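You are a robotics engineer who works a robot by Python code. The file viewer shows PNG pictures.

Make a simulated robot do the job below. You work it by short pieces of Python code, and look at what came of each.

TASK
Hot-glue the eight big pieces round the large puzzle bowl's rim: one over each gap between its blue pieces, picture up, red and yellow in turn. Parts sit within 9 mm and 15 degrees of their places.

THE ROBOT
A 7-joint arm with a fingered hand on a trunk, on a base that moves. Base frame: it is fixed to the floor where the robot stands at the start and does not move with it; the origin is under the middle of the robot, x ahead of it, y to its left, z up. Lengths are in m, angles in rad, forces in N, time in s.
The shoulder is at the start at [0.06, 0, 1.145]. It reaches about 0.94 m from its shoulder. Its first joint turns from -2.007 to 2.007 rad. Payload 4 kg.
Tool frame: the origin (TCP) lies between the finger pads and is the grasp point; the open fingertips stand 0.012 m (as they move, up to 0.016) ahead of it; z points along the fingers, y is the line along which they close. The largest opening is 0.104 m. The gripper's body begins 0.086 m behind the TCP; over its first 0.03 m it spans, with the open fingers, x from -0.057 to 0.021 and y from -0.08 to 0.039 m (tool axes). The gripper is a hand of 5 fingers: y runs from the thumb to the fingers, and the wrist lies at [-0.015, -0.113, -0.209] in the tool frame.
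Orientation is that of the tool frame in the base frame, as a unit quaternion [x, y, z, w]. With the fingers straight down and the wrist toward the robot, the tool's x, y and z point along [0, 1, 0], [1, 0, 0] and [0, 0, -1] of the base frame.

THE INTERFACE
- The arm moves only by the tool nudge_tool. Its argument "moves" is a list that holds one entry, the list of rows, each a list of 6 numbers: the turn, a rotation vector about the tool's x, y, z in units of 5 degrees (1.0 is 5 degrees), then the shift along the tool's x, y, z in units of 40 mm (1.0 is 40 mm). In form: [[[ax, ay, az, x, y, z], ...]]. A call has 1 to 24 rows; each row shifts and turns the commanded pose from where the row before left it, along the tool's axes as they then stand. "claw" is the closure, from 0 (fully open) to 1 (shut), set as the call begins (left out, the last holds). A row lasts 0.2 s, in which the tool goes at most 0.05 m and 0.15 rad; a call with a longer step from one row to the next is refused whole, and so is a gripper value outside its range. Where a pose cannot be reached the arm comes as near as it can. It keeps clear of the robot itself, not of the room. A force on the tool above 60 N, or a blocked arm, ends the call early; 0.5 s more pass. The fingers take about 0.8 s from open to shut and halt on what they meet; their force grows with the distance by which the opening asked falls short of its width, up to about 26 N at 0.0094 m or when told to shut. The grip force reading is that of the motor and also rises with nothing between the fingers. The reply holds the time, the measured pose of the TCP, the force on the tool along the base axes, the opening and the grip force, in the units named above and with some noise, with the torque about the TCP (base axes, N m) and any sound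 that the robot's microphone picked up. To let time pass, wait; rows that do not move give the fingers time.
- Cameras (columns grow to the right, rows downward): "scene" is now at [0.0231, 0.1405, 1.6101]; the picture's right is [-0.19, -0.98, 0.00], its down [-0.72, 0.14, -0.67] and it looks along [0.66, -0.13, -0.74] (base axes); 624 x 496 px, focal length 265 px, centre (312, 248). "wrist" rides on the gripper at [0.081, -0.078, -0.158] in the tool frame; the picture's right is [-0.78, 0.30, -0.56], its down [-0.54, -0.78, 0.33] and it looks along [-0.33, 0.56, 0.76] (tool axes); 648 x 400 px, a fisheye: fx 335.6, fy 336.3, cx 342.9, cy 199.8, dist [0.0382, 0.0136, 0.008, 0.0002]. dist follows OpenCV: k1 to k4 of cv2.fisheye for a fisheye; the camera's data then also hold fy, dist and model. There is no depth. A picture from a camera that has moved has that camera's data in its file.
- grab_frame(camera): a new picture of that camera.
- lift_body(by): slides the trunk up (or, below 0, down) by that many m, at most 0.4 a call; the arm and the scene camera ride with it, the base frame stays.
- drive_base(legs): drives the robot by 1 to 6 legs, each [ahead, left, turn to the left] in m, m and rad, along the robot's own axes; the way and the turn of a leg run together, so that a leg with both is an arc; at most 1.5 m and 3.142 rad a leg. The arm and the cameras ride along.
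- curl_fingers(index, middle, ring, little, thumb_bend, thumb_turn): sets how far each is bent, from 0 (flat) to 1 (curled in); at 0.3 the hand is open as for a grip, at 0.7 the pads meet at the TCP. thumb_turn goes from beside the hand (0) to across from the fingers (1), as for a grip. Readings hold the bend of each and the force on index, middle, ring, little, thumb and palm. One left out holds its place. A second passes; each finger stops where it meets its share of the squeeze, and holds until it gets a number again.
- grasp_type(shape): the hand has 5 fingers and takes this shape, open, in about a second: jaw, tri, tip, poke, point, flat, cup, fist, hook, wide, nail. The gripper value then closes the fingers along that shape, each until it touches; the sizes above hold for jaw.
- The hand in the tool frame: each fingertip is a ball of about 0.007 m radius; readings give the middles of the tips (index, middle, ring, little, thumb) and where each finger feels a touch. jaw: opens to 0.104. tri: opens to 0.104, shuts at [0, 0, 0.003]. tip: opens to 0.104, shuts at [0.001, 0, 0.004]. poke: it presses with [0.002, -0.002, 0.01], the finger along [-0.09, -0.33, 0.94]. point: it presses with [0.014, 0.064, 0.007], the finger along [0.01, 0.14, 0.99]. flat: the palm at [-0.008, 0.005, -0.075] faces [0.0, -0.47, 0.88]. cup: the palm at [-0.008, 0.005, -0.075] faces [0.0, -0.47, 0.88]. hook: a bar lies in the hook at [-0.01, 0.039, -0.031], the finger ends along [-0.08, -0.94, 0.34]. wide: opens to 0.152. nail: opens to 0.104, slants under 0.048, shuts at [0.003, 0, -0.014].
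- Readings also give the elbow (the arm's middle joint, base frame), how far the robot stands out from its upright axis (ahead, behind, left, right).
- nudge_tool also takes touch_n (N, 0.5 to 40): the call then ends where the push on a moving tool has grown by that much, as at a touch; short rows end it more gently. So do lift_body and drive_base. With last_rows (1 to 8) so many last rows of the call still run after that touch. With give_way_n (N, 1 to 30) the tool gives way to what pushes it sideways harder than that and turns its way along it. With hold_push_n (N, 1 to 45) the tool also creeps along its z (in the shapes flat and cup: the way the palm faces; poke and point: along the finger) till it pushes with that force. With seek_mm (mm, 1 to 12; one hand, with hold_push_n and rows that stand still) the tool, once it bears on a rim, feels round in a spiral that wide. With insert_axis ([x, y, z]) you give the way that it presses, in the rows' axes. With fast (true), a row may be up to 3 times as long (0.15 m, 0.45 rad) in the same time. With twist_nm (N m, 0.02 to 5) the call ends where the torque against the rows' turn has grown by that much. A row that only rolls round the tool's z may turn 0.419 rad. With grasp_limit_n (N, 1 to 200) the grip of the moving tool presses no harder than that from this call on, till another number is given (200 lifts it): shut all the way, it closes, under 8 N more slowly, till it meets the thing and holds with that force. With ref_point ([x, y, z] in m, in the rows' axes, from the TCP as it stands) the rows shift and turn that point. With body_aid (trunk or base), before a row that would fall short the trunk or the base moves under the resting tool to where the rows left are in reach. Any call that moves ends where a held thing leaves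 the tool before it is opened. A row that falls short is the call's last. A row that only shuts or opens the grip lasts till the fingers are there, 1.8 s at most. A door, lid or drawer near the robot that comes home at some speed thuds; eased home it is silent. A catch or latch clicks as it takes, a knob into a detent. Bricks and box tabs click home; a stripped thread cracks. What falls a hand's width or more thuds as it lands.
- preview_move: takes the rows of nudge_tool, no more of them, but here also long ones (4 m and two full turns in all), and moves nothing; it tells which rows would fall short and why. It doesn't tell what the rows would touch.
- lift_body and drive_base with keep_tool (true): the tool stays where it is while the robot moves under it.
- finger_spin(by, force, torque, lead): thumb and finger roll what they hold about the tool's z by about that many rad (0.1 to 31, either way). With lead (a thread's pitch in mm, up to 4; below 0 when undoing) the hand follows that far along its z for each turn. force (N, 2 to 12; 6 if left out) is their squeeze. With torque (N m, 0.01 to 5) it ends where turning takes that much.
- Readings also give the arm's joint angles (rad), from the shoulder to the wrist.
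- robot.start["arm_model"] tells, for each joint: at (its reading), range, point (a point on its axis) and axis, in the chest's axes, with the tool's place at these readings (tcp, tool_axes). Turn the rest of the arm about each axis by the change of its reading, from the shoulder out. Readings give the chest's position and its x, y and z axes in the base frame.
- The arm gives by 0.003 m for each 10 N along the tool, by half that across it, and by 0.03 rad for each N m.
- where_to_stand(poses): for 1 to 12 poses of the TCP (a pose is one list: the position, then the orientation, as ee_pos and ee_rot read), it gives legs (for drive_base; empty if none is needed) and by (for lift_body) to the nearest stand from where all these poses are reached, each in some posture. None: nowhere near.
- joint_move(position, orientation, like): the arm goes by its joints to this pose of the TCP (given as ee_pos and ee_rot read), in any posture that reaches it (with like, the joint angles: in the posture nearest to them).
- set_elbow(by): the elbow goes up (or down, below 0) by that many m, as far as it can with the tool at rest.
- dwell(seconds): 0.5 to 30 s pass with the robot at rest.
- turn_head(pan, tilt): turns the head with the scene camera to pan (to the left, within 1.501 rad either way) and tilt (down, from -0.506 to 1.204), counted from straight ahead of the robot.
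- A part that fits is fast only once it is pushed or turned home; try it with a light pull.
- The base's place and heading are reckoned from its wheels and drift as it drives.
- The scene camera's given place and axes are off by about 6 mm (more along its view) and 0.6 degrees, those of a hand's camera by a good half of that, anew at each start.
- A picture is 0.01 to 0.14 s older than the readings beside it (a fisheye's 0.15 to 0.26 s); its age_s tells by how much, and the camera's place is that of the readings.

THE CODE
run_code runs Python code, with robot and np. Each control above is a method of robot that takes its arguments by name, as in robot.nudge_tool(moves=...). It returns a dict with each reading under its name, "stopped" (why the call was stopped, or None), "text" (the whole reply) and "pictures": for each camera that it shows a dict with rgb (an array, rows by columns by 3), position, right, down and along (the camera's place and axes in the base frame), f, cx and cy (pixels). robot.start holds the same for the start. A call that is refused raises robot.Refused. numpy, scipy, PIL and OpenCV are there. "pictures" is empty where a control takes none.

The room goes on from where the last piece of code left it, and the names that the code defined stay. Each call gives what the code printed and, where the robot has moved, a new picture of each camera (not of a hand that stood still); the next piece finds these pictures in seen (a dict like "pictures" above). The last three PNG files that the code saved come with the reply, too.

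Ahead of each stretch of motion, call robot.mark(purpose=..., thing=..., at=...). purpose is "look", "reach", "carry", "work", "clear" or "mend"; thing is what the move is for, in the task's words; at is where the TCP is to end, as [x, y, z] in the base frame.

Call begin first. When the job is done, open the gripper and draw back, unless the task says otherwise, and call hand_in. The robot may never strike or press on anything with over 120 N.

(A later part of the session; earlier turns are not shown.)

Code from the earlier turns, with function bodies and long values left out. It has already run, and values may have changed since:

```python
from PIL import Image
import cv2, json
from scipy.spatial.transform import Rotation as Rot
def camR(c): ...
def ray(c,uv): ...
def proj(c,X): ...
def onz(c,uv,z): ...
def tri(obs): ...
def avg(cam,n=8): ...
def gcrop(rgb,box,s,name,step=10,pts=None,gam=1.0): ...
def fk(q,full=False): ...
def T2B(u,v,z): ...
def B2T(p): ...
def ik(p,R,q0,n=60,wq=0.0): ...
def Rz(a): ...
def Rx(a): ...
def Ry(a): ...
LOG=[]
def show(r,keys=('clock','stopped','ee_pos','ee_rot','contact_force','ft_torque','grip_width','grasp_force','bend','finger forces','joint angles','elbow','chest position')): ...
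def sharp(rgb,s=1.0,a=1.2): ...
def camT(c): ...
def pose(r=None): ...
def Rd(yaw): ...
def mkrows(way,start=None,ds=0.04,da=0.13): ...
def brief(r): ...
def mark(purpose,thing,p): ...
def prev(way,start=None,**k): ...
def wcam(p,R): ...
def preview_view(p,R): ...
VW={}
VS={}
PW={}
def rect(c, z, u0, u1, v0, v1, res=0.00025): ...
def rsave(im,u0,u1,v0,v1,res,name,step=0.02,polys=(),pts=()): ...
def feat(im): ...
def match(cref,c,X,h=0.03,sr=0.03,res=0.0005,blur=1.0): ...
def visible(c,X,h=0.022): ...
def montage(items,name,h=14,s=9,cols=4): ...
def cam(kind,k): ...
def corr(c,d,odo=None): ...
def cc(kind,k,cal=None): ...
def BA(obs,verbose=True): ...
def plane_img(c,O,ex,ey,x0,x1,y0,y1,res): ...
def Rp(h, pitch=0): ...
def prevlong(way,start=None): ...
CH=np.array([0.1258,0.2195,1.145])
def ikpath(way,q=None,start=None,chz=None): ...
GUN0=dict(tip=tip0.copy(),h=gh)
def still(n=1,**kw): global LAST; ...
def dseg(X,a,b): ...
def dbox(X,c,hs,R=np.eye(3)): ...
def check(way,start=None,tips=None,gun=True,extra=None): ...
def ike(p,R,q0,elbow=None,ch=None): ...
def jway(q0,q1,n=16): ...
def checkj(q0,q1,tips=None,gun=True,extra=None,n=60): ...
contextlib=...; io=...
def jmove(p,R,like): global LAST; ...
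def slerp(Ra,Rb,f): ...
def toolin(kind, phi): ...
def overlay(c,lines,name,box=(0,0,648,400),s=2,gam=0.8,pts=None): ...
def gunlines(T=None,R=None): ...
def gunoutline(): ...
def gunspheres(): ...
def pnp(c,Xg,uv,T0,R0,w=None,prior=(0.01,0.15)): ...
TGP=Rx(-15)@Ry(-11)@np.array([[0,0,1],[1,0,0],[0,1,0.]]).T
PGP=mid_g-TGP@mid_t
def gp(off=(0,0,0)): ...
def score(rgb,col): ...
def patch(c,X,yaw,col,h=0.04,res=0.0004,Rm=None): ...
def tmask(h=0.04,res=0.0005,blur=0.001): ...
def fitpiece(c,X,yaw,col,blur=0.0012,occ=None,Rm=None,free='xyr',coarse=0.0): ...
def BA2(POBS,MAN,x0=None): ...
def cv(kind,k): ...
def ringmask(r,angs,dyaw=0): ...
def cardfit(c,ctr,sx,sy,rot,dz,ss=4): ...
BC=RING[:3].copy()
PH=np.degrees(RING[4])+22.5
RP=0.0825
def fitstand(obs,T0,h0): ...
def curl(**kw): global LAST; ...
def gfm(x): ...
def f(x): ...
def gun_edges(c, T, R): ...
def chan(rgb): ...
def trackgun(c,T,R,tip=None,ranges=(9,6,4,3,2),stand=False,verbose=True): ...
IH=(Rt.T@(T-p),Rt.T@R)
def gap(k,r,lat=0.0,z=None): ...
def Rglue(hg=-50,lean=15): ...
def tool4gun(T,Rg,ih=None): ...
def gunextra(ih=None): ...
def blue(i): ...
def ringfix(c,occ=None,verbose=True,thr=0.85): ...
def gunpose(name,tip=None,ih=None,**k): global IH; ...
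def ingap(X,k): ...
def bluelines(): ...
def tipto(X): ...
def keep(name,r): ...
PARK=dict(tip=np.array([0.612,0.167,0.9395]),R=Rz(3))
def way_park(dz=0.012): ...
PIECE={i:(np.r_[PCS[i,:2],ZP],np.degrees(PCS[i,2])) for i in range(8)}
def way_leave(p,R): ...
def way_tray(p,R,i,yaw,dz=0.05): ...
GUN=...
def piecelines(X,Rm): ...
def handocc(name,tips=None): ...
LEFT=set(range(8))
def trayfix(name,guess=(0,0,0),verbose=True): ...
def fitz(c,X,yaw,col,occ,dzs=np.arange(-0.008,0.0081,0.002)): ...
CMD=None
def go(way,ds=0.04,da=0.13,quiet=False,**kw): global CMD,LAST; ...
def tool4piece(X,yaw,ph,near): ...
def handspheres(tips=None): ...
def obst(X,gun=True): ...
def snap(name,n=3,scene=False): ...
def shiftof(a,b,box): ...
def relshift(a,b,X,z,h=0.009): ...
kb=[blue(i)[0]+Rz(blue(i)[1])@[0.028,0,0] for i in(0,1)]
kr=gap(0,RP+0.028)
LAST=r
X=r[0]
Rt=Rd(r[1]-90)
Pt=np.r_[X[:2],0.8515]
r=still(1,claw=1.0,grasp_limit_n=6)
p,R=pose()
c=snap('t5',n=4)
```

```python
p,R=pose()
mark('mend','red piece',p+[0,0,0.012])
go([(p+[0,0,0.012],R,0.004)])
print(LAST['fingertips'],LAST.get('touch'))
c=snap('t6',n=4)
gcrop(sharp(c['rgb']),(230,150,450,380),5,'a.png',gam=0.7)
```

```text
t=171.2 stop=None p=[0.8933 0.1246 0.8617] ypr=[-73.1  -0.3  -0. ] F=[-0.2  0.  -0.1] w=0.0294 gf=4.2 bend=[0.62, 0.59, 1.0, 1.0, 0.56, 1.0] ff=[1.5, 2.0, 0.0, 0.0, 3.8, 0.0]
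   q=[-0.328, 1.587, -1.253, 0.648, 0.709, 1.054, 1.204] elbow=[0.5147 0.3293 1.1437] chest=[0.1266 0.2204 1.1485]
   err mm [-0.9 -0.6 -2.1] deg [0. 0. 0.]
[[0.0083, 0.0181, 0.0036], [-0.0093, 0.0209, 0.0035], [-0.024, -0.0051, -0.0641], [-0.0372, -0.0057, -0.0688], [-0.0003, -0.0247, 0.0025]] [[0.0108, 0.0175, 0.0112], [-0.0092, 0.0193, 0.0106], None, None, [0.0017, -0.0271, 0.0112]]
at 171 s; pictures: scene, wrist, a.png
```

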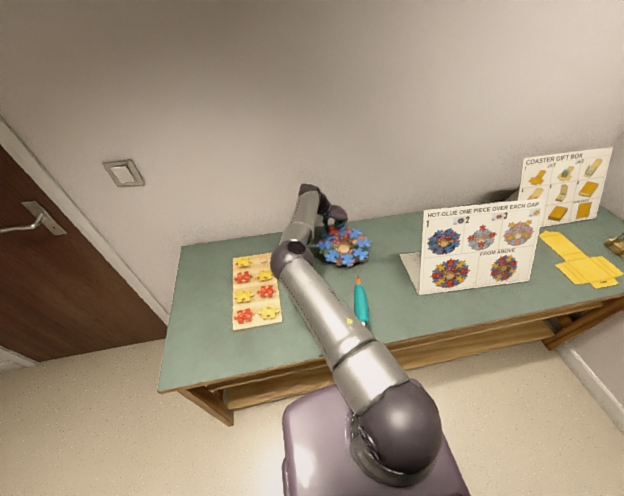

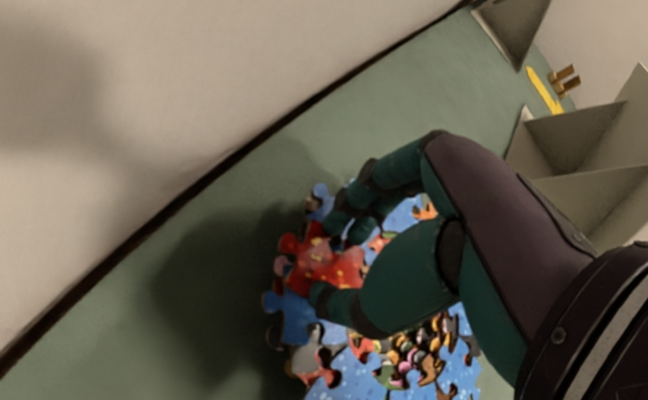

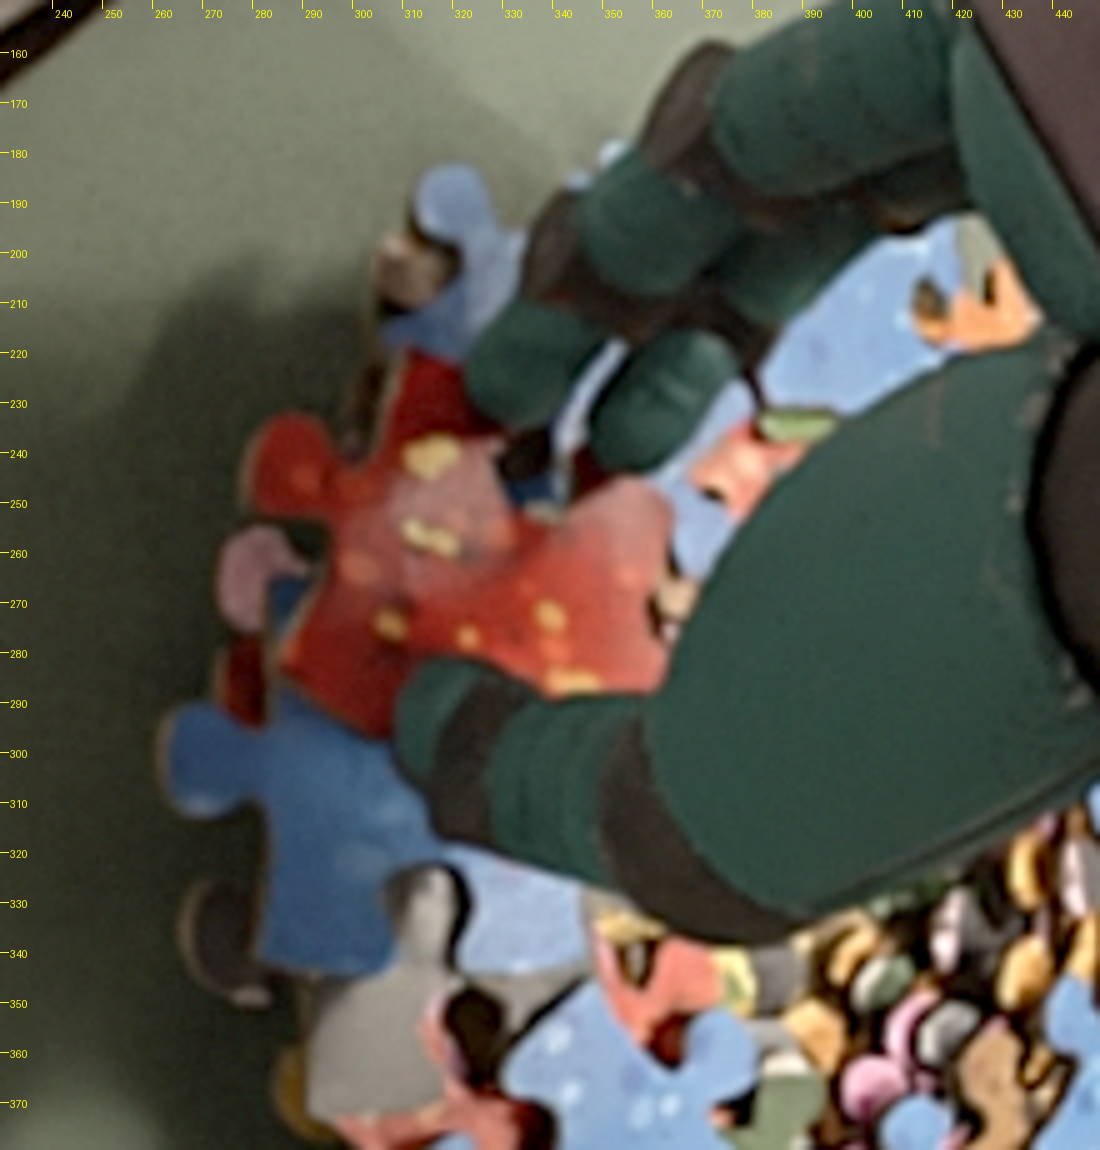

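```python
p,R=pose()
mark('mend','red piece',PIECE[1][0]+[0,0,0.03])
go([(p+[-0.01,0.003,0.012],R,0.01),((0.85,0.15,0.885),Rd(-58),0.025)])
print(LAST.get('touch'))
c=snap('t7',n=6,scene=True); c=cv('W','t7')
Bx=(0.84,0.94,0.07,0.17)
rsave(rect(c,BC[2],*Bx,0.0001),*Bx,0.0001,'a.png',step=0.01)
gcrop(sharp(VS['t7']['rgb']),(225,215,380,335),7,'b.png',10)
```

```text
t=172.8 stop=None p=[0.8501 0.1496 0.8867] ypr=[-58.3  -0.2  -0.1] F=[-0.3 -0.7  0.2] w=0.029 gf=4.5 bend=[0.62, 0.6, 1.0, 1.0, 0.57, 1.0] ff=[1.3, 1.8, 0.1, 0.1, 3.9, 0.0]
   q=[-0.545, 1.421, -1.15, 1.121, 0.775, 0.74, 0.782] elbow=[0.4791 0.3975 1.2027] chest=[0.1264 0.2206 1.1487]
   err mm [ 0.1 -0.4  1.7] deg [-0.26  0.01 -0.3 ]
[[0.0112, 0.0179, 0.0102], [-0.0098, 0.0198, 0.0108], None, None, [-0.0001, -0.0277, 0.0111]]
at 173 s; pictures: scene, wrist, a.png, b.png
```

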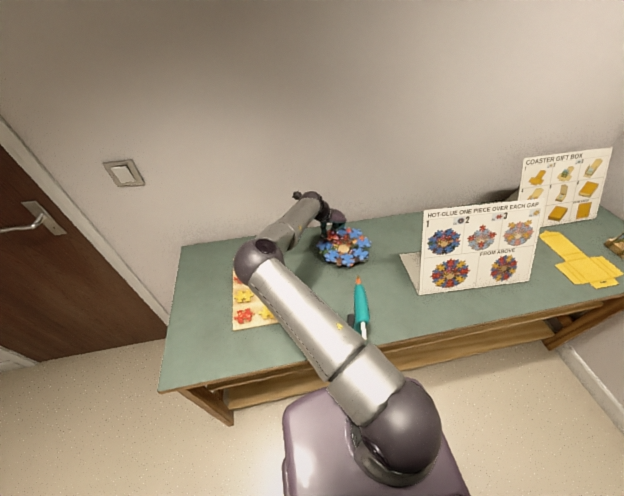

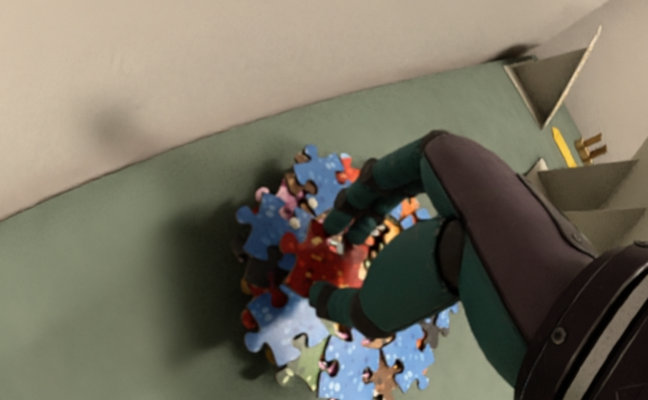

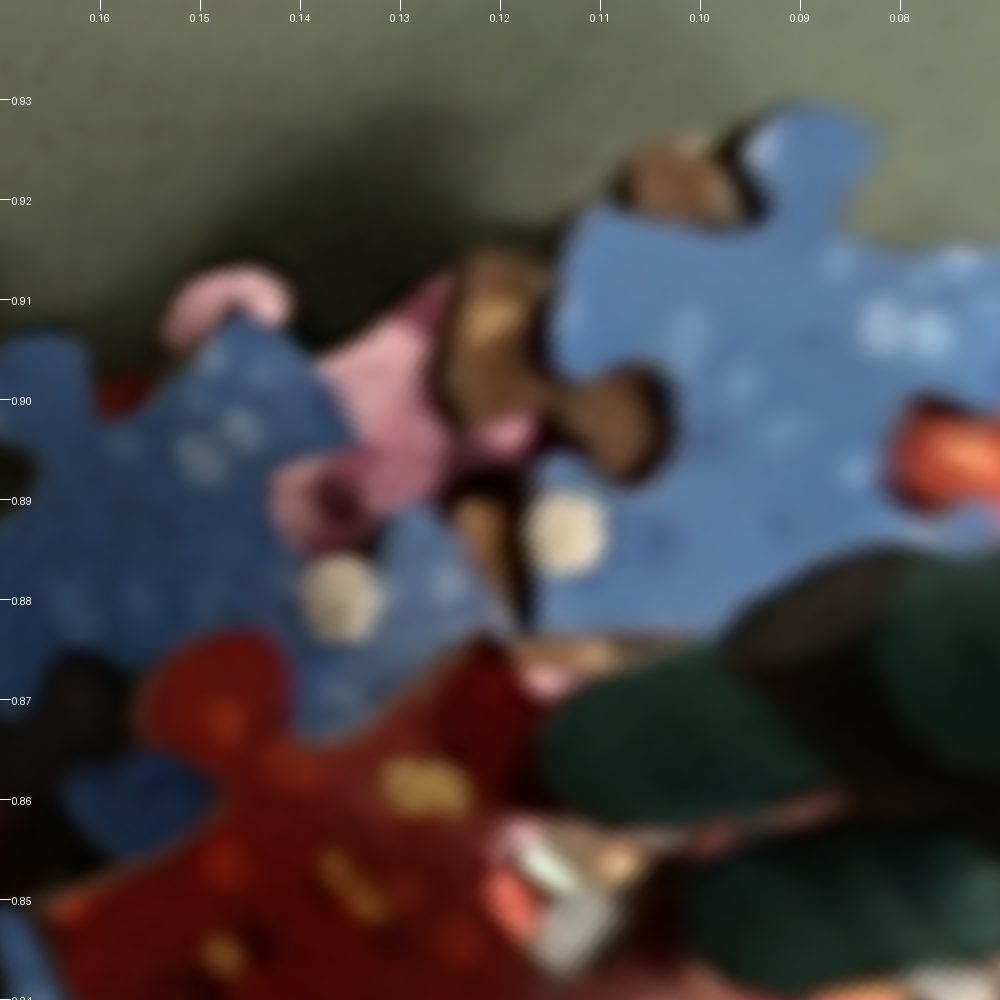

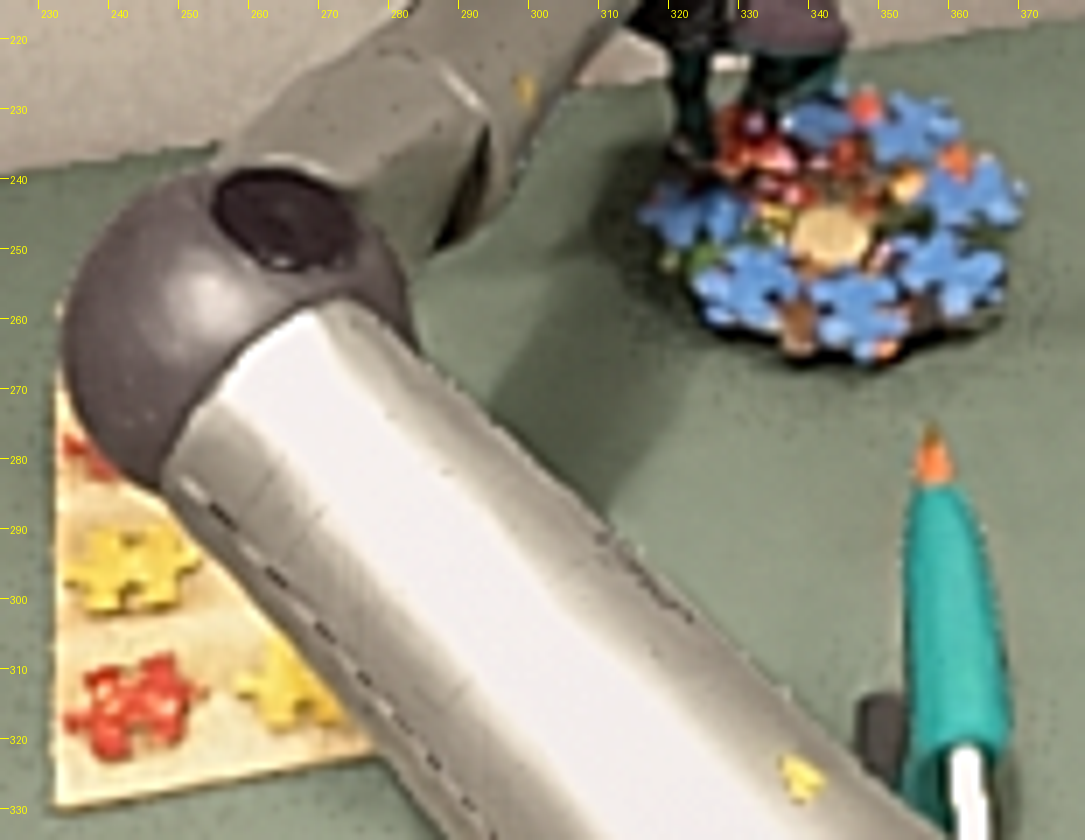

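```python
def smooth(way,start,w=1.5):
    p,R=start; ts=[0.];Ps=[np.array(p,float)];Rs=[R]
    for x in way:
        p1,R1=np.array(x[0],float),x[1]; ds=x[2] if len(x)>2 else 0.05; da=x[3] if len(x)>3 else ds*3.2
        T=max(np.linalg.norm(p1-Ps[-1])/ds,Rot.from_matrix(Rs[-1].T@R1).magnitude()/da,x[4] if len(x)>4 else 1e-3); ts.append(ts[-1]+T);Ps.append(p1);Rs.append(R1)
    from scipy.spatial.transform import Slerp
    ts=np.array(ts);Ps=np.array(Ps);n=int(np.ceil(ts[-1]+w-0.25));ts*=(n-w)/ts[-1];sl=Slerp(ts,Rot.from_matrix(Rs));out=[]
    for i in range(1,n+1):
        t=np.clip(np.linspace(i-w,i,9),0,ts[-1]); out.append((np.array([np.interp(t,ts,Ps[:,k]).mean() for k in range(3)]),sl(t).mean().as_matrix()))
    return out
def cmdpose():
    pm,Rm=pose(); return (pm,Rm) if CMD is None or np.linalg.norm(CMD[0]-pm)>0.006 else ((CMD[0]+pm)/2,slerp(CMD[1],Rm,0.5))
def fly(way,w=1.5,hold=0,**kw):
    st=cmdpose(); path=[st]*hold+smooth(way,st,w); rows=np.array(mkrows(path,start=st,ds=1,da=9))
    big=(np.linalg.norm(rows[:,3:],axis=1)*0.04>0.0495).any() or (np.radians(np.linalg.norm(rows[:,:3],axis=1)*5)>0.149).any()
    if big: kw['fast']=True
    t0=LAST['clock']; r=go(path,ds=1,da=9,**kw); print('   rows',len(rows),'fast' if big else '','took',round(r['clock']-t0,1)); return r
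def dry(way,start=None,w=1.5,q=None,**k):
    st=start or pose(); path=smooth(way,st,w); m={}
    buf=io.StringIO()
    with contextlib.redirect_stdout(buf): check(path,start=st,**k)
    for l in buf.getvalue().strip().split('\n'):
        j=int(l.split()[1])
        for kk,v in eval(l[l.index('{'):]).items():
            if kk not in m or v[0]<m[kk][0]: m[kk]=(v[0],v[1],j)
    q=np.array(LAST['joint angles']) if q is None else q; Q=[q];worst=0;pp=st
    for x in path:
        for f_ in(1/3,2/3,1): q,e=ik(pp[0]+(x[0]-pp[0])*f_-CH,slerp(pp[1],x[1],f_),q); worst=max(worst,e)
        Q.append(q);pp=x
    Q=np.array(Q); print('rows',len(path),m,'ik err',round(worst,4),'max dq/s',(np.abs(np.diff(Q,axis=0)).max(0)/0.2).round(1),'q end',q.round(2),'elbow',(fk(q,True)[2][3]+CH).round(2)); return q
def inhand(name,col,ztop,ph=None,coarse=0.005):
    c=cv('W',name);p,R=PW[name]; ph=ph or (np.array([0,-0.002,ztop]),Rd(0).T@Rz(90))
    X=p+R@np.r_[ph[0][:2],ztop];Rm=R@ph[1];yaw=np.degrees(np.arctan2(Rm[1,0],Rm[0,0]))
    r=fitpiece(c,X,yaw,col,occ=handocc(name),coarse=coarse,blur=0.0007); ph=(R.T@(r[0]-p),R.T@Rz(r[1]))
    print('in hand',ph[0],round(np.degrees(np.arctan2(ph[1][1,0],ph[1][0,0])),1),round(r[2],2),round(r[3],2)); return ph
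PH_=inhand('t6','r',0.0100); p,R=PW['t7']
overlay(cv('W','t7'),[piecelines(p+R@PH_[0],R@PH_[1])],'a.png',(230,150,450,380),4)
Pt,Rt=tool4piece([0.8162,0.4165,0.8164],90,PH_,0)
way=[((0.83,0.30,0.90),slerp(pose()[1],Rt,0.6),0.035),(Pt+[0,0,0.03],Rt,0.035),(Pt+[0,0,0.012],Rt,0.015)]
dry(way)
fly(way)
c=snap('b1',n=3); d,ob=trayfix('b1',np.array([0.001,-0.004,0])); print(LAST.get('touch'))
overlay(cv('W','b1'),[piecelines(PIECE[i][0]+d,Rz(PIECE[i][1])) for i in range(4)],'b.png',(150,150,450,400),4)
```

```text
in hand [-0.0007 -0.0059  0.01  ] -0.2 0.79 0.53
rows 12 {'tray': (0.01, 5, 11), 'table': (0.026, 5, 11)} ik err 0.0002 max dq/s [0.2 0.2 0.4 0.3 0.1 0.3 0.5] q end [-0.65  1.19 -0.53  1.27  0.77  0.21 -0.13] elbow [0.44 0.41 1.28]
t=175.7 stop=None p=[0.8215 0.4171 0.8391] ypr=[-0.2 -0.2  0. ] F=[ 0.1  1.1 -0.8] w=0.0294 gf=4.0 bend=[0.62, 0.6, 1.0, 1.0, 0.57, 1.0] ff=[1.4, 1.5, 0.0, 0.1, 3.6, 0.0]
   q=[-0.639, 1.173, -0.503, 1.286, 0.745, 0.19, -0.127] elbow=[0.4414 0.4091 1.2855] chest=[0.1269 0.2214 1.1464]
   err mm [-0.6 -0.   0.7] deg [0.   0.1  0.07]
   rows 12  took 2.9
{0: ([1.0, -0.9], np.float64(0.6), np.float64(0.92)), 2: ([1.8, -1.2], np.float64(0.5), np.float64(0.84)), 3: ([3.0, 1.6], np.float64(-1.8), np.float64(0.82))} offset [ 2.2003 -0.6014 -3.392 ] rms 1.41
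[[0.0114, 0.018, 0.0103], [-0.0114, 0.0183, 0.0111], None, None, [0.0011, -0.0268, 0.0108]]
at 176 s; pictures: scene, wrist, a.png, b.png
```

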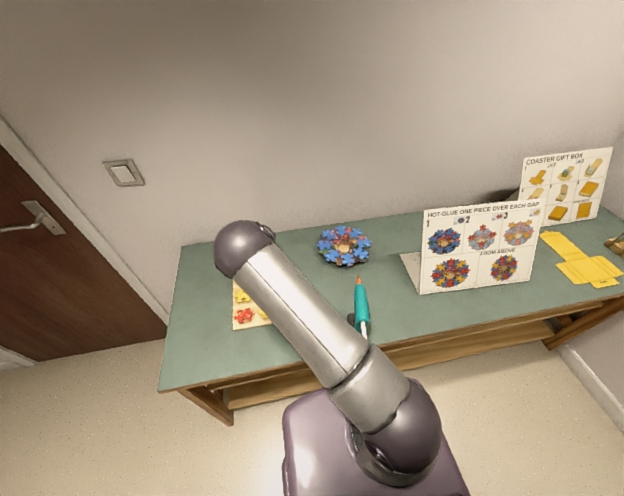

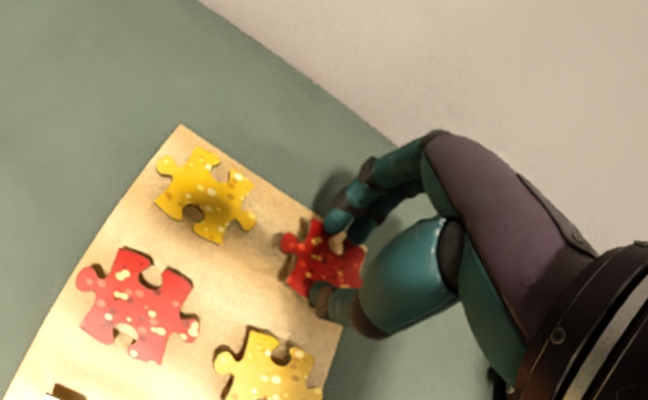

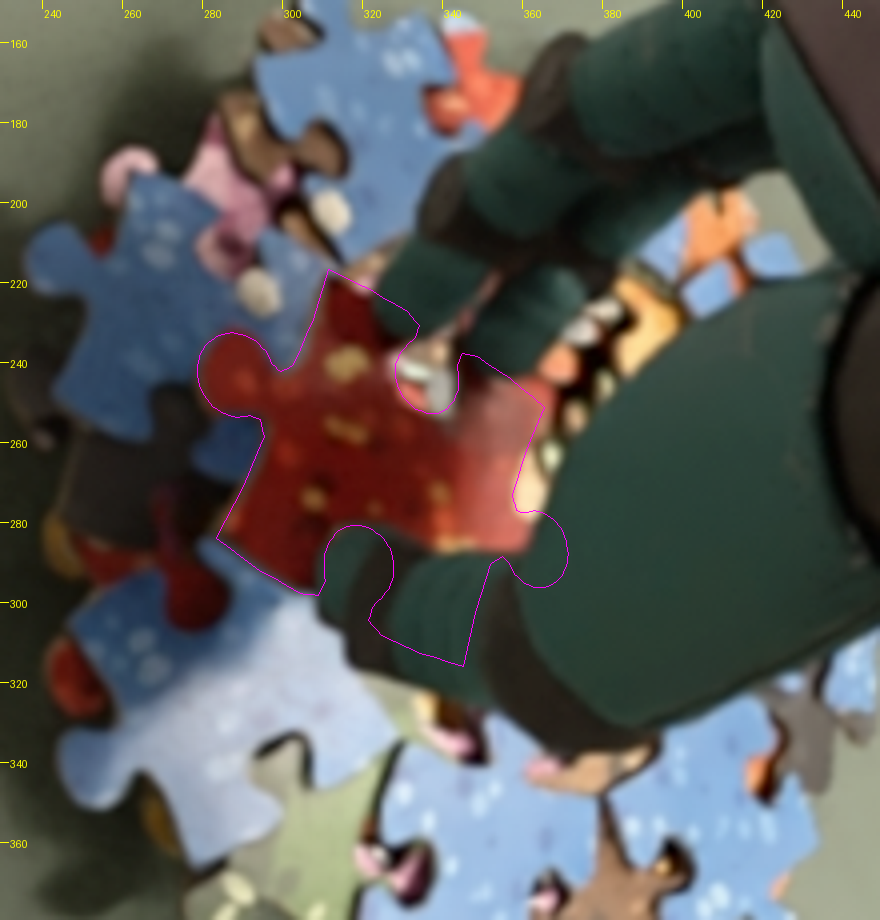

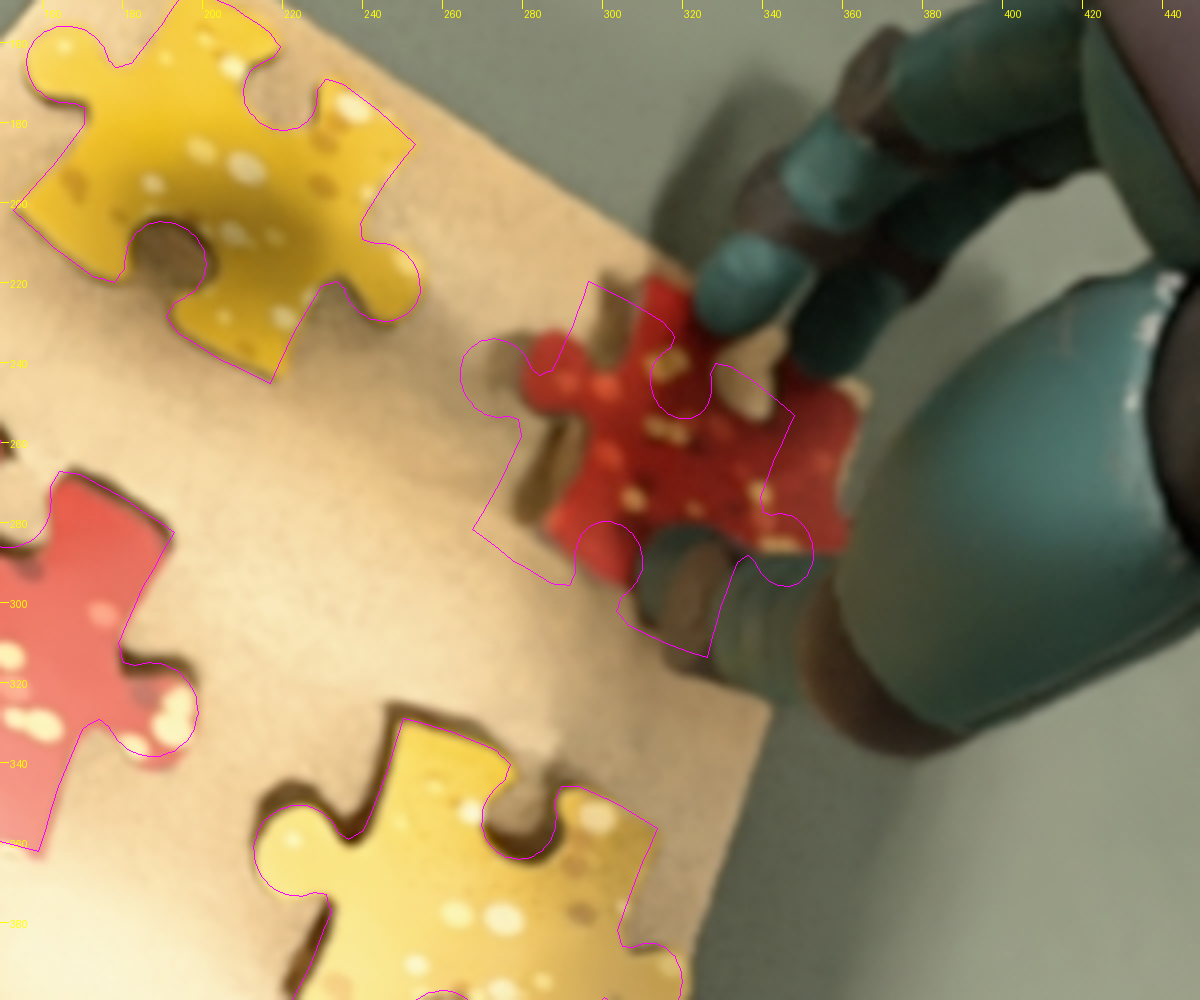

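```python
print(pose())
print(PIECE, LEFT, GUN, GUN0, PARK, PH_)
print(TGP,PGP, IH)
```

```text
(array([0.8215, 0.4171, 0.8391]), array([[ 0.0031,  1.    ,  0.0028],
       [ 1.    , -0.0031,  0.0004],
       [ 0.0004,  0.0028, -1.    ]]))
{0: (array([0.8199, 0.4992, 0.8159]), np.float64(88.03702597323031)), 1: (array([0.8149, 0.4209, 0.8159]), np.float64(88.92494212765837)), 2: (array([0.7479, 0.5008, 0.8159]), np.float64(93.24645792881152)), 3: (array([0.7414, 0.4194, 0.8159]), np.float64(90.75468110951938)), 4: (array([0.6663, 0.4993, 0.8159]), np.float64(86.73974052045169)), 5: (array([0.6709, 0.4201, 0.8159]), np.float64(84.79072066041533)), 6: (array([0.5908, 0.4996, 0.8159]), np.float64(95.47983068888438)), 7: (array([0.5866, 0.4188, 0.8159]), np.float64(83.78818766939061))} {0, 2, 3, 4, 5, 6, 7} {'tip': array([0.5899, 0.1237, 0.94  ]), 'R': array([[ 0.9716,  0.2365,  0.    ],
       [-0.2365,  0.9716, -0.    ],
       [-0.    ,  0.    ,  1.    ]])} {'tip': array([0.4901, 0.1287, 0.941 ]), 'h': np.float64(137.00694729386458)} {'tip': array([0.612 , 0.167 , 0.9395]), 'R': array([[ 0.9986, -0.0523,  0.    ],
       [ 0.0523,  0.9986,  0.    ],
       [ 0.    ,  0.    ,  1.    ]])} (array([-0.0007, -0.0059,  0.01  ]), array([[ 1.    , -0.0043,  0.0004],
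       [-0.0043, -1.    ,  0.0045],
       [ 0.0004, -0.0045, -1.    ]]))
[[-0.1908  0.9816  0.    ]
 [ 0.2541  0.0494  0.9659]
 [ 0.9482  0.1843 -0.2588]] [-0.1262  0.0007 -0.07  ] (array([ 0.0366,  0.1446, -0.0058]), array([[-0.2466,  0.1329,  0.96  ],
       [ 0.9688,  0.0069,  0.2479],
       [ 0.0263,  0.9911, -0.1304]]))
at 176 s; pictures: none, as the robot has not moved
```

```python
snap('c0',2,scene=True)
Image.fromarray(VW['c0']['rgb']).resize((1296,800),Image.BICUBIC).save('a.png')
Image.fromarray(VS['c0']['rgb']).resize((1248,992),Image.BICUBIC).save('b.png')
print(LAST['text'])
print(robot.start.keys())
```

```text
clock: 175.7
ee_pos: [0.9023, 0.1862, 0.8391]
ee_rot: [0.796, 0.606, 0.001, 0.001]
contact_force: [0.4, 1.0, -0.8]
ft_torque: [-0.02, -0.02, 0.0]
grip_width: 0.0294
grasp_force: 4.0
shape: tri
bend: [0.62, 0.6, 1.0, 1.0, 0.57, 1.0]
finger forces: [1.4, 1.5, 0.0, 0.1, 3.6, 0.0]
fingertips: [[0.0083, 0.0181, 0.0036], [-0.008, 0.0204, 0.0041], [-0.0248, -0.0053, -0.063], [-0.0367, -0.007, -0.0691], [-0.0003, -0.0247, 0.0025]]
touch: [[0.0114, 0.018, 0.0103], [-0.0114, 0.0183, 0.0111], -, -, [0.0011, -0.0268, 0.0108]]
joint angles: [-0.639, 1.173, -0.503, 1.286, 0.745, 0.19, -0.127]
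elbow: [0.5335, 0.2785, 1.2855]
joints allow a turn about the tool's z of: [1.396, -1.745]
trunk travel left (down, up): [-0.729, 0.261]
robot x, y, heading: [0.1764, 0.1813, -0.272]
stands out: [0.755, 0.276, 0.276, 0.276]
chest position: [0.1807, 0.1802, 1.1464]
chest axes: [[0.964, -0.2659, -0.002], [0.2659, 0.964, -0.0016], [0.0024, 0.001, 1.0]]
head pan, tilt: [-0.194, 0.829]
dict_keys(['stopped', 'text', 'clock', 'ee_pos', 'ee_rot', 'contact_force', 'ft_torque', 'grip_width', 'grasp_force', 'shape', 'bend', 'finger forces', 'fingertips', 'joint angles', 'elbow', 'trunk travel left (down, up)', 'robot x, y, heading', 'stands out', 'chest position', 'chest axes', 'head pan, tilt', 'pictures', 'arm_model'])
at 176 s; pictures: a.png, b.png
```

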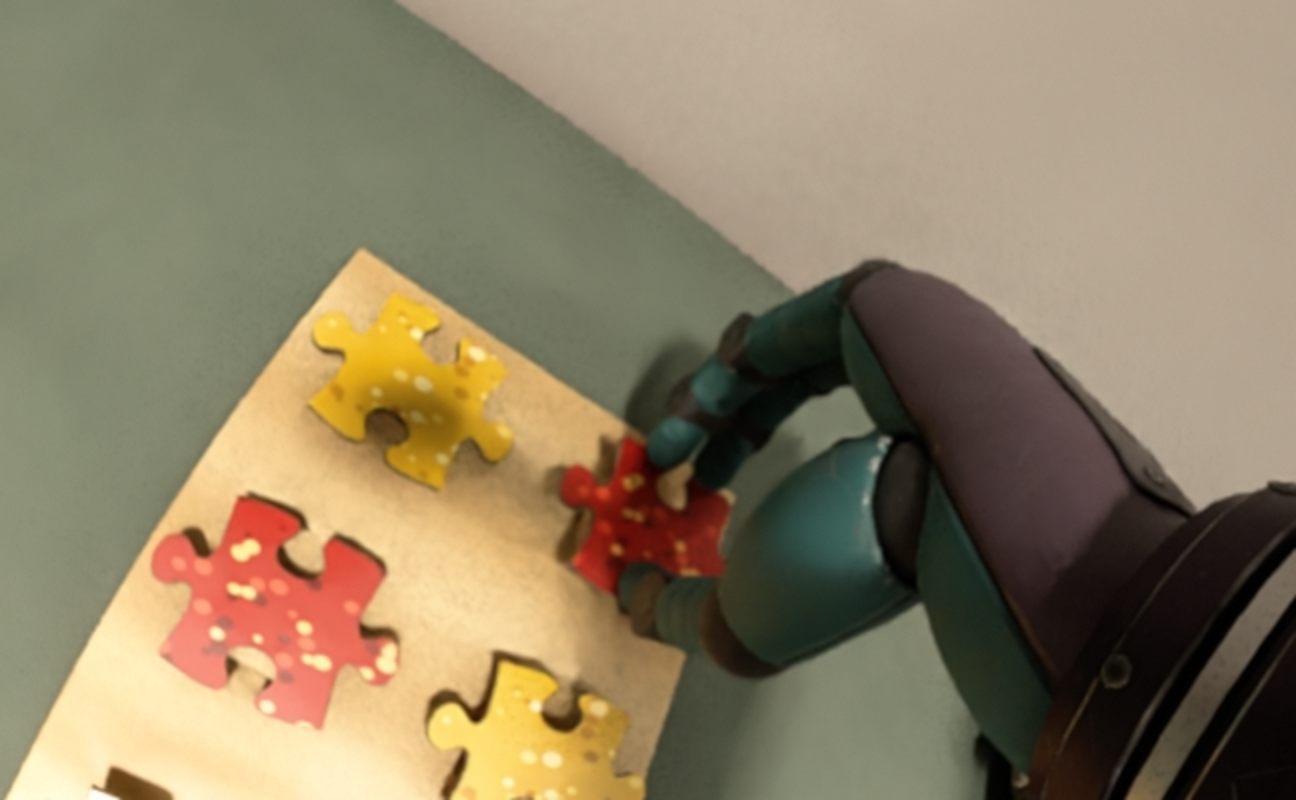

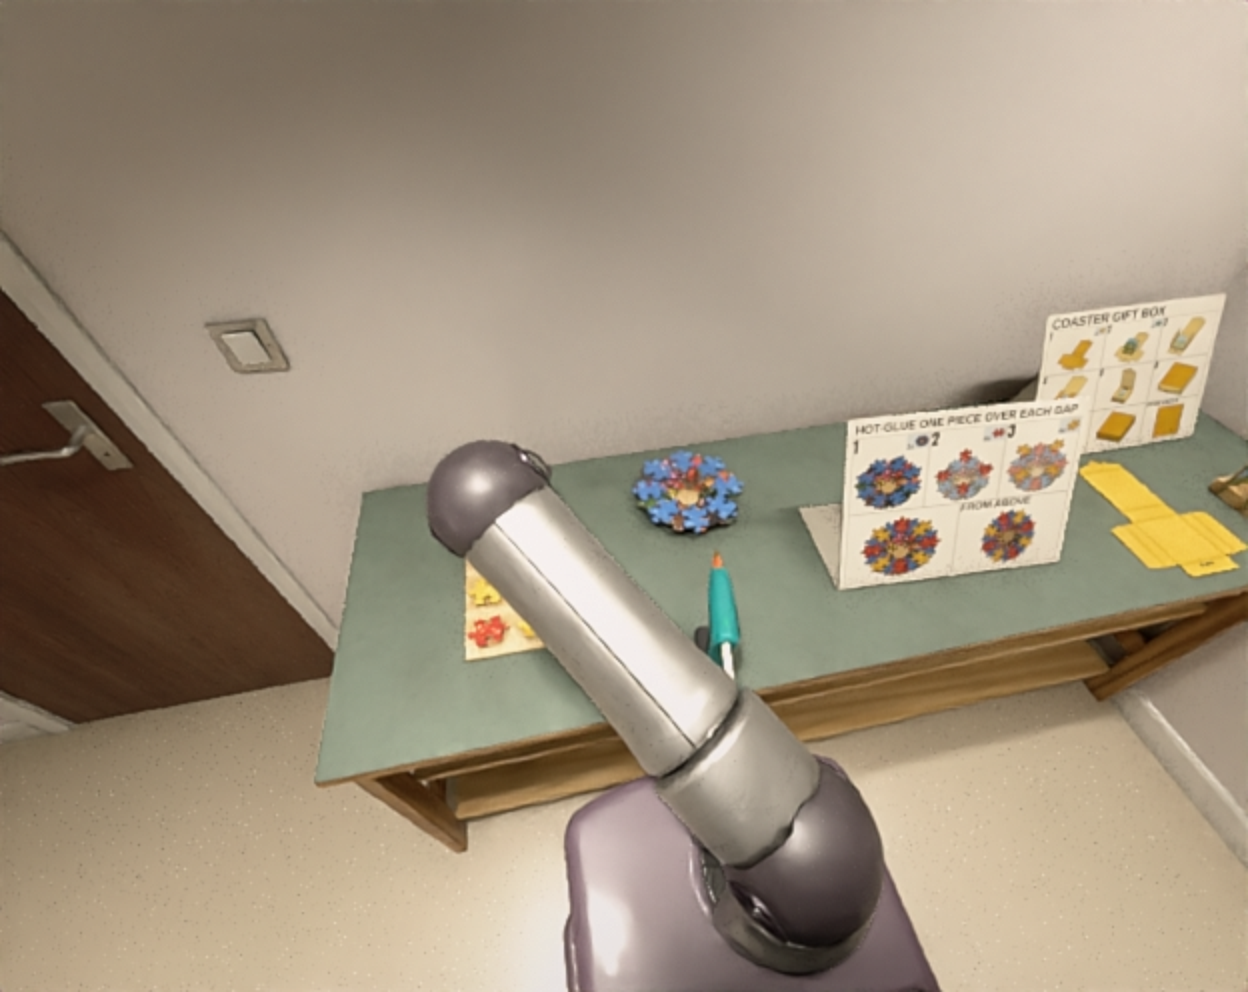

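```python
p,R=pose()
tg=np.array([0.8228,0.4205,0.822])
mark('mend','red piece',tg)
go([(np.array([0.8228,0.4205,0.832]),Rd(0),0.008),(tg,Rd(0),0.0025)],touch_n=1.5)
snap('c1',2)
Image.fromarray(VW['c1']['rgb']).resize((1296,800),Image.BICUBIC).save('a.png')
print(LAST['fingertips'],LAST['touch'])
```

```text
t=177.1 stop=stopped in row 4: the force on the tool changed by as much as was asked; the commanded pose now lies on the row's line, as far along as the tool got p=[0.8238 0.4222 0.8296] ypr=[-0.2 -0.2  0. ] F=[ 0.2 -0.1  0.3] w=0.0297 gf=4.7 bend=[0.62, 0.6, 1.0, 1.0, 0.57, 1.0] ff=[1.3, 2.0, 0.0, 0.0, 3.8, 0.0]
   q=[-0.642, 1.201, -0.506, 1.264, 0.745, 0.188, -0.113] elbow=[0.4462 0.4123 1.2738] chest=[0.1268 0.2214 1.1463]
   err mm [1.  1.7 7.6] deg [ 0.02 -0.16 -0.18]
[[0.009, 0.018, 0.0027], [-0.008, 0.0204, 0.0041], [-0.0248, -0.0053, -0.063], [-0.0367, -0.007, -0.0691], [-0.0003, -0.0247, 0.0025]] [[0.0102, 0.0178, 0.0106], [-0.0093, 0.0191, 0.0113], None, None, [0.0009, -0.0267, 0.0106]]
at 177 s; pictures: scene, wrist, a.png
```

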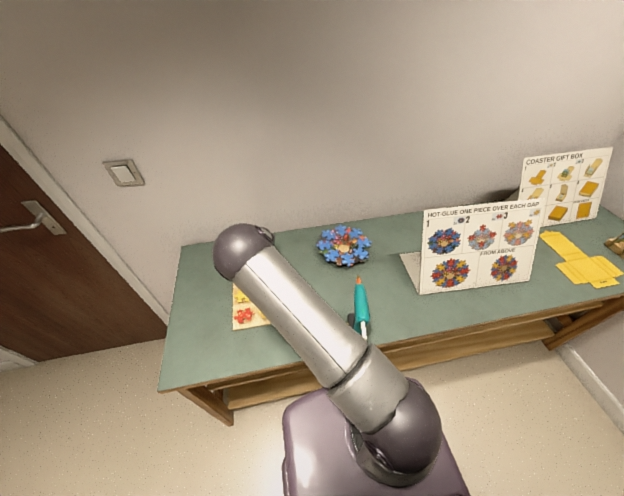

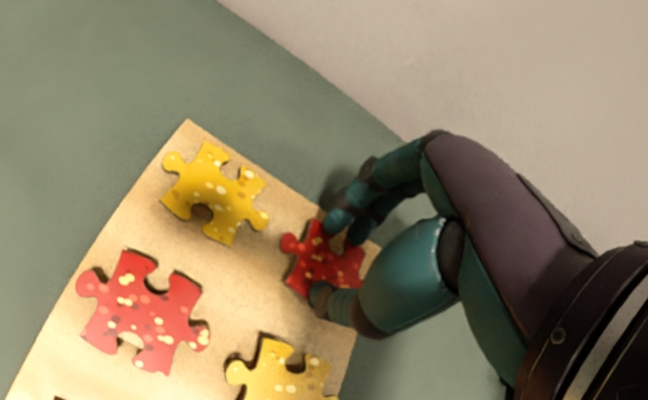

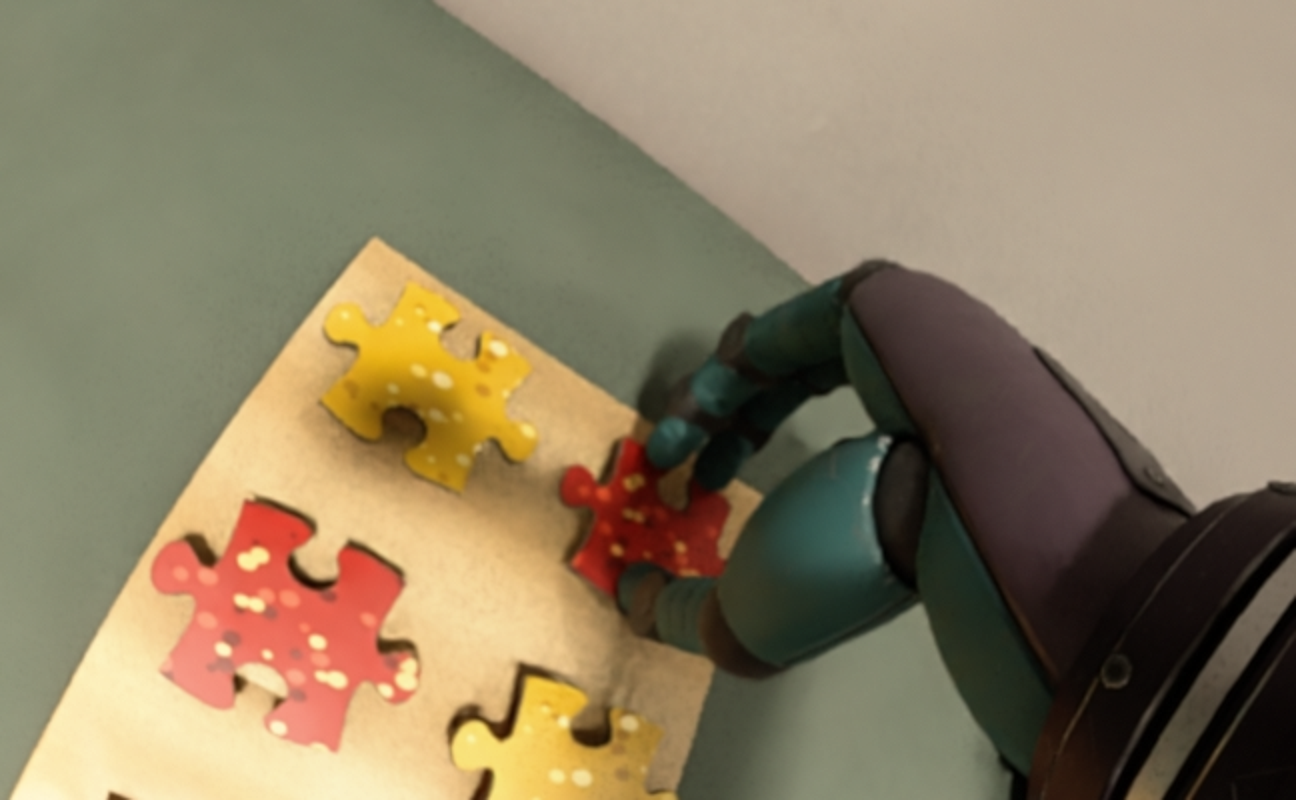

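```python
d,ob=trayfix('c1')
for zt in (0.009,0.010,0.012,0.014):
    ph=inhand('c1','r',zt,PH_)
# triangulate neighbours between b1/c0 and c1
print(LOG[-1]['text'])
```

```text
{0: ([1.9, -1.0], np.float64(0.3), np.float64(0.92)), 2: ([1.3, -1.2], np.float64(0.5), np.float64(0.83))} offset [ 1.3597 -1.1291  0.8714] rms 0.42
in hand [-0.0008 -0.0064  0.009 ] 0.3 0.93 0.55
in hand [-0.0011 -0.006   0.01  ] 0.5 0.93 0.56
in hand [-0.0017 -0.0053  0.012 ] 0.8 0.92 0.58
in hand [-0.0024 -0.0045  0.014 ] 1.0 0.91 0.61
clock: 177.1
ee_pos: [0.9059, 0.1905, 0.8296]
ee_rot: [0.796, 0.606, 0.001, 0.001]
contact_force: [0.2, -0.2, 0.3]
ft_torque: [0.03, -0.01, -0.02]
grip_width: 0.0297
grasp_force: 4.7
shape: tri
bend: [0.62, 0.6, 1.0, 1.0, 0.57, 1.0]
finger forces: [1.3, 2.0, 0.0, 0.0, 3.8, 0.0]
fingertips: [[0.009, 0.018, 0.0027], [-0.008, 0.0204, 0.0041], [-0.0248, -0.0053, -0.063], [-0.0367, -0.007, -0.0691], [-0.0003, -0.0247, 0.0025]]
touch: [[0.0102, 0.0178, 0.0106], [-0.0093, 0.0191, 0.0113], -, -, [0.0009, -0.0267, 0.0106]]
joint angles: [-0.642, 1.201, -0.506, 1.264, 0.745, 0.188, -0.113]
elbow: [0.539, 0.2803, 1.2738]
joints allow a turn about the tool's z of: [1.396, -1.745]
trunk travel left (down, up): [-0.727, 0.263]
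robot x, y, heading: [0.1764, 0.1813, -0.272]
stands out: [0.757, 0.276, 0.276, 0.276]
chest position: [0.1806, 0.1802, 1.1463]
chest axes: [[0.964, -0.2659, -0.002], [0.2659, 0.964, -0.0016], [0.0023, 0.001, 1.0]]
head pan, tilt: [-0.194, 0.829]
stopped in row 4: the force on the tool changed by as much as was asked; the commanded pose now lies on the row's line, as far along as the tool got
at 177 s; pictures: none, as the robot has not moved
```

```python
p,R=pose()
go([(p+[0,0,-0.0045],Rd(0),0.0012)],touch_n=2.5)
print(LAST['fingertips'],LAST['touch'])
```

```text
t=178.3 stop=stopped in row 4: the force on the tool changed by as much as was asked; the commanded pose now lies on the row's line, as far along as the tool got p=[0.8231 0.421  0.8302] ypr=[ 0.1  0.2 -0. ] F=[0.4 0.7 1.5] w=0.0296 gf=5.2 bend=[0.62, 0.6, 1.0, 1.0, 0.57, 1.0] ff=[2.1, 2.6, 0.1, 0.1, 4.4, 0.1]
   q=[-0.634, 1.199, -0.497, 1.26, 0.742, 0.195, -0.12] elbow=[0.4466 0.4087 1.2699] chest=[0.1268 0.2215 1.1463]
   err mm [-0.7 -1.2  5.1] deg [-0.02  0.16  0.14]
[[0.009, 0.018, 0.0027], [-0.0085, 0.0193, 0.0037], [-0.0253, -0.0057, -0.0641], [-0.0373, -0.006, -0.0688], [-0.0003, -0.0247, 0.0025]] [[0.011, 0.0176, 0.0107], [-0.011, 0.0178, 0.0109], None, None, [0.0002, -0.0271, 0.0111]]
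at 178 s; pictures: scene, wrist
```

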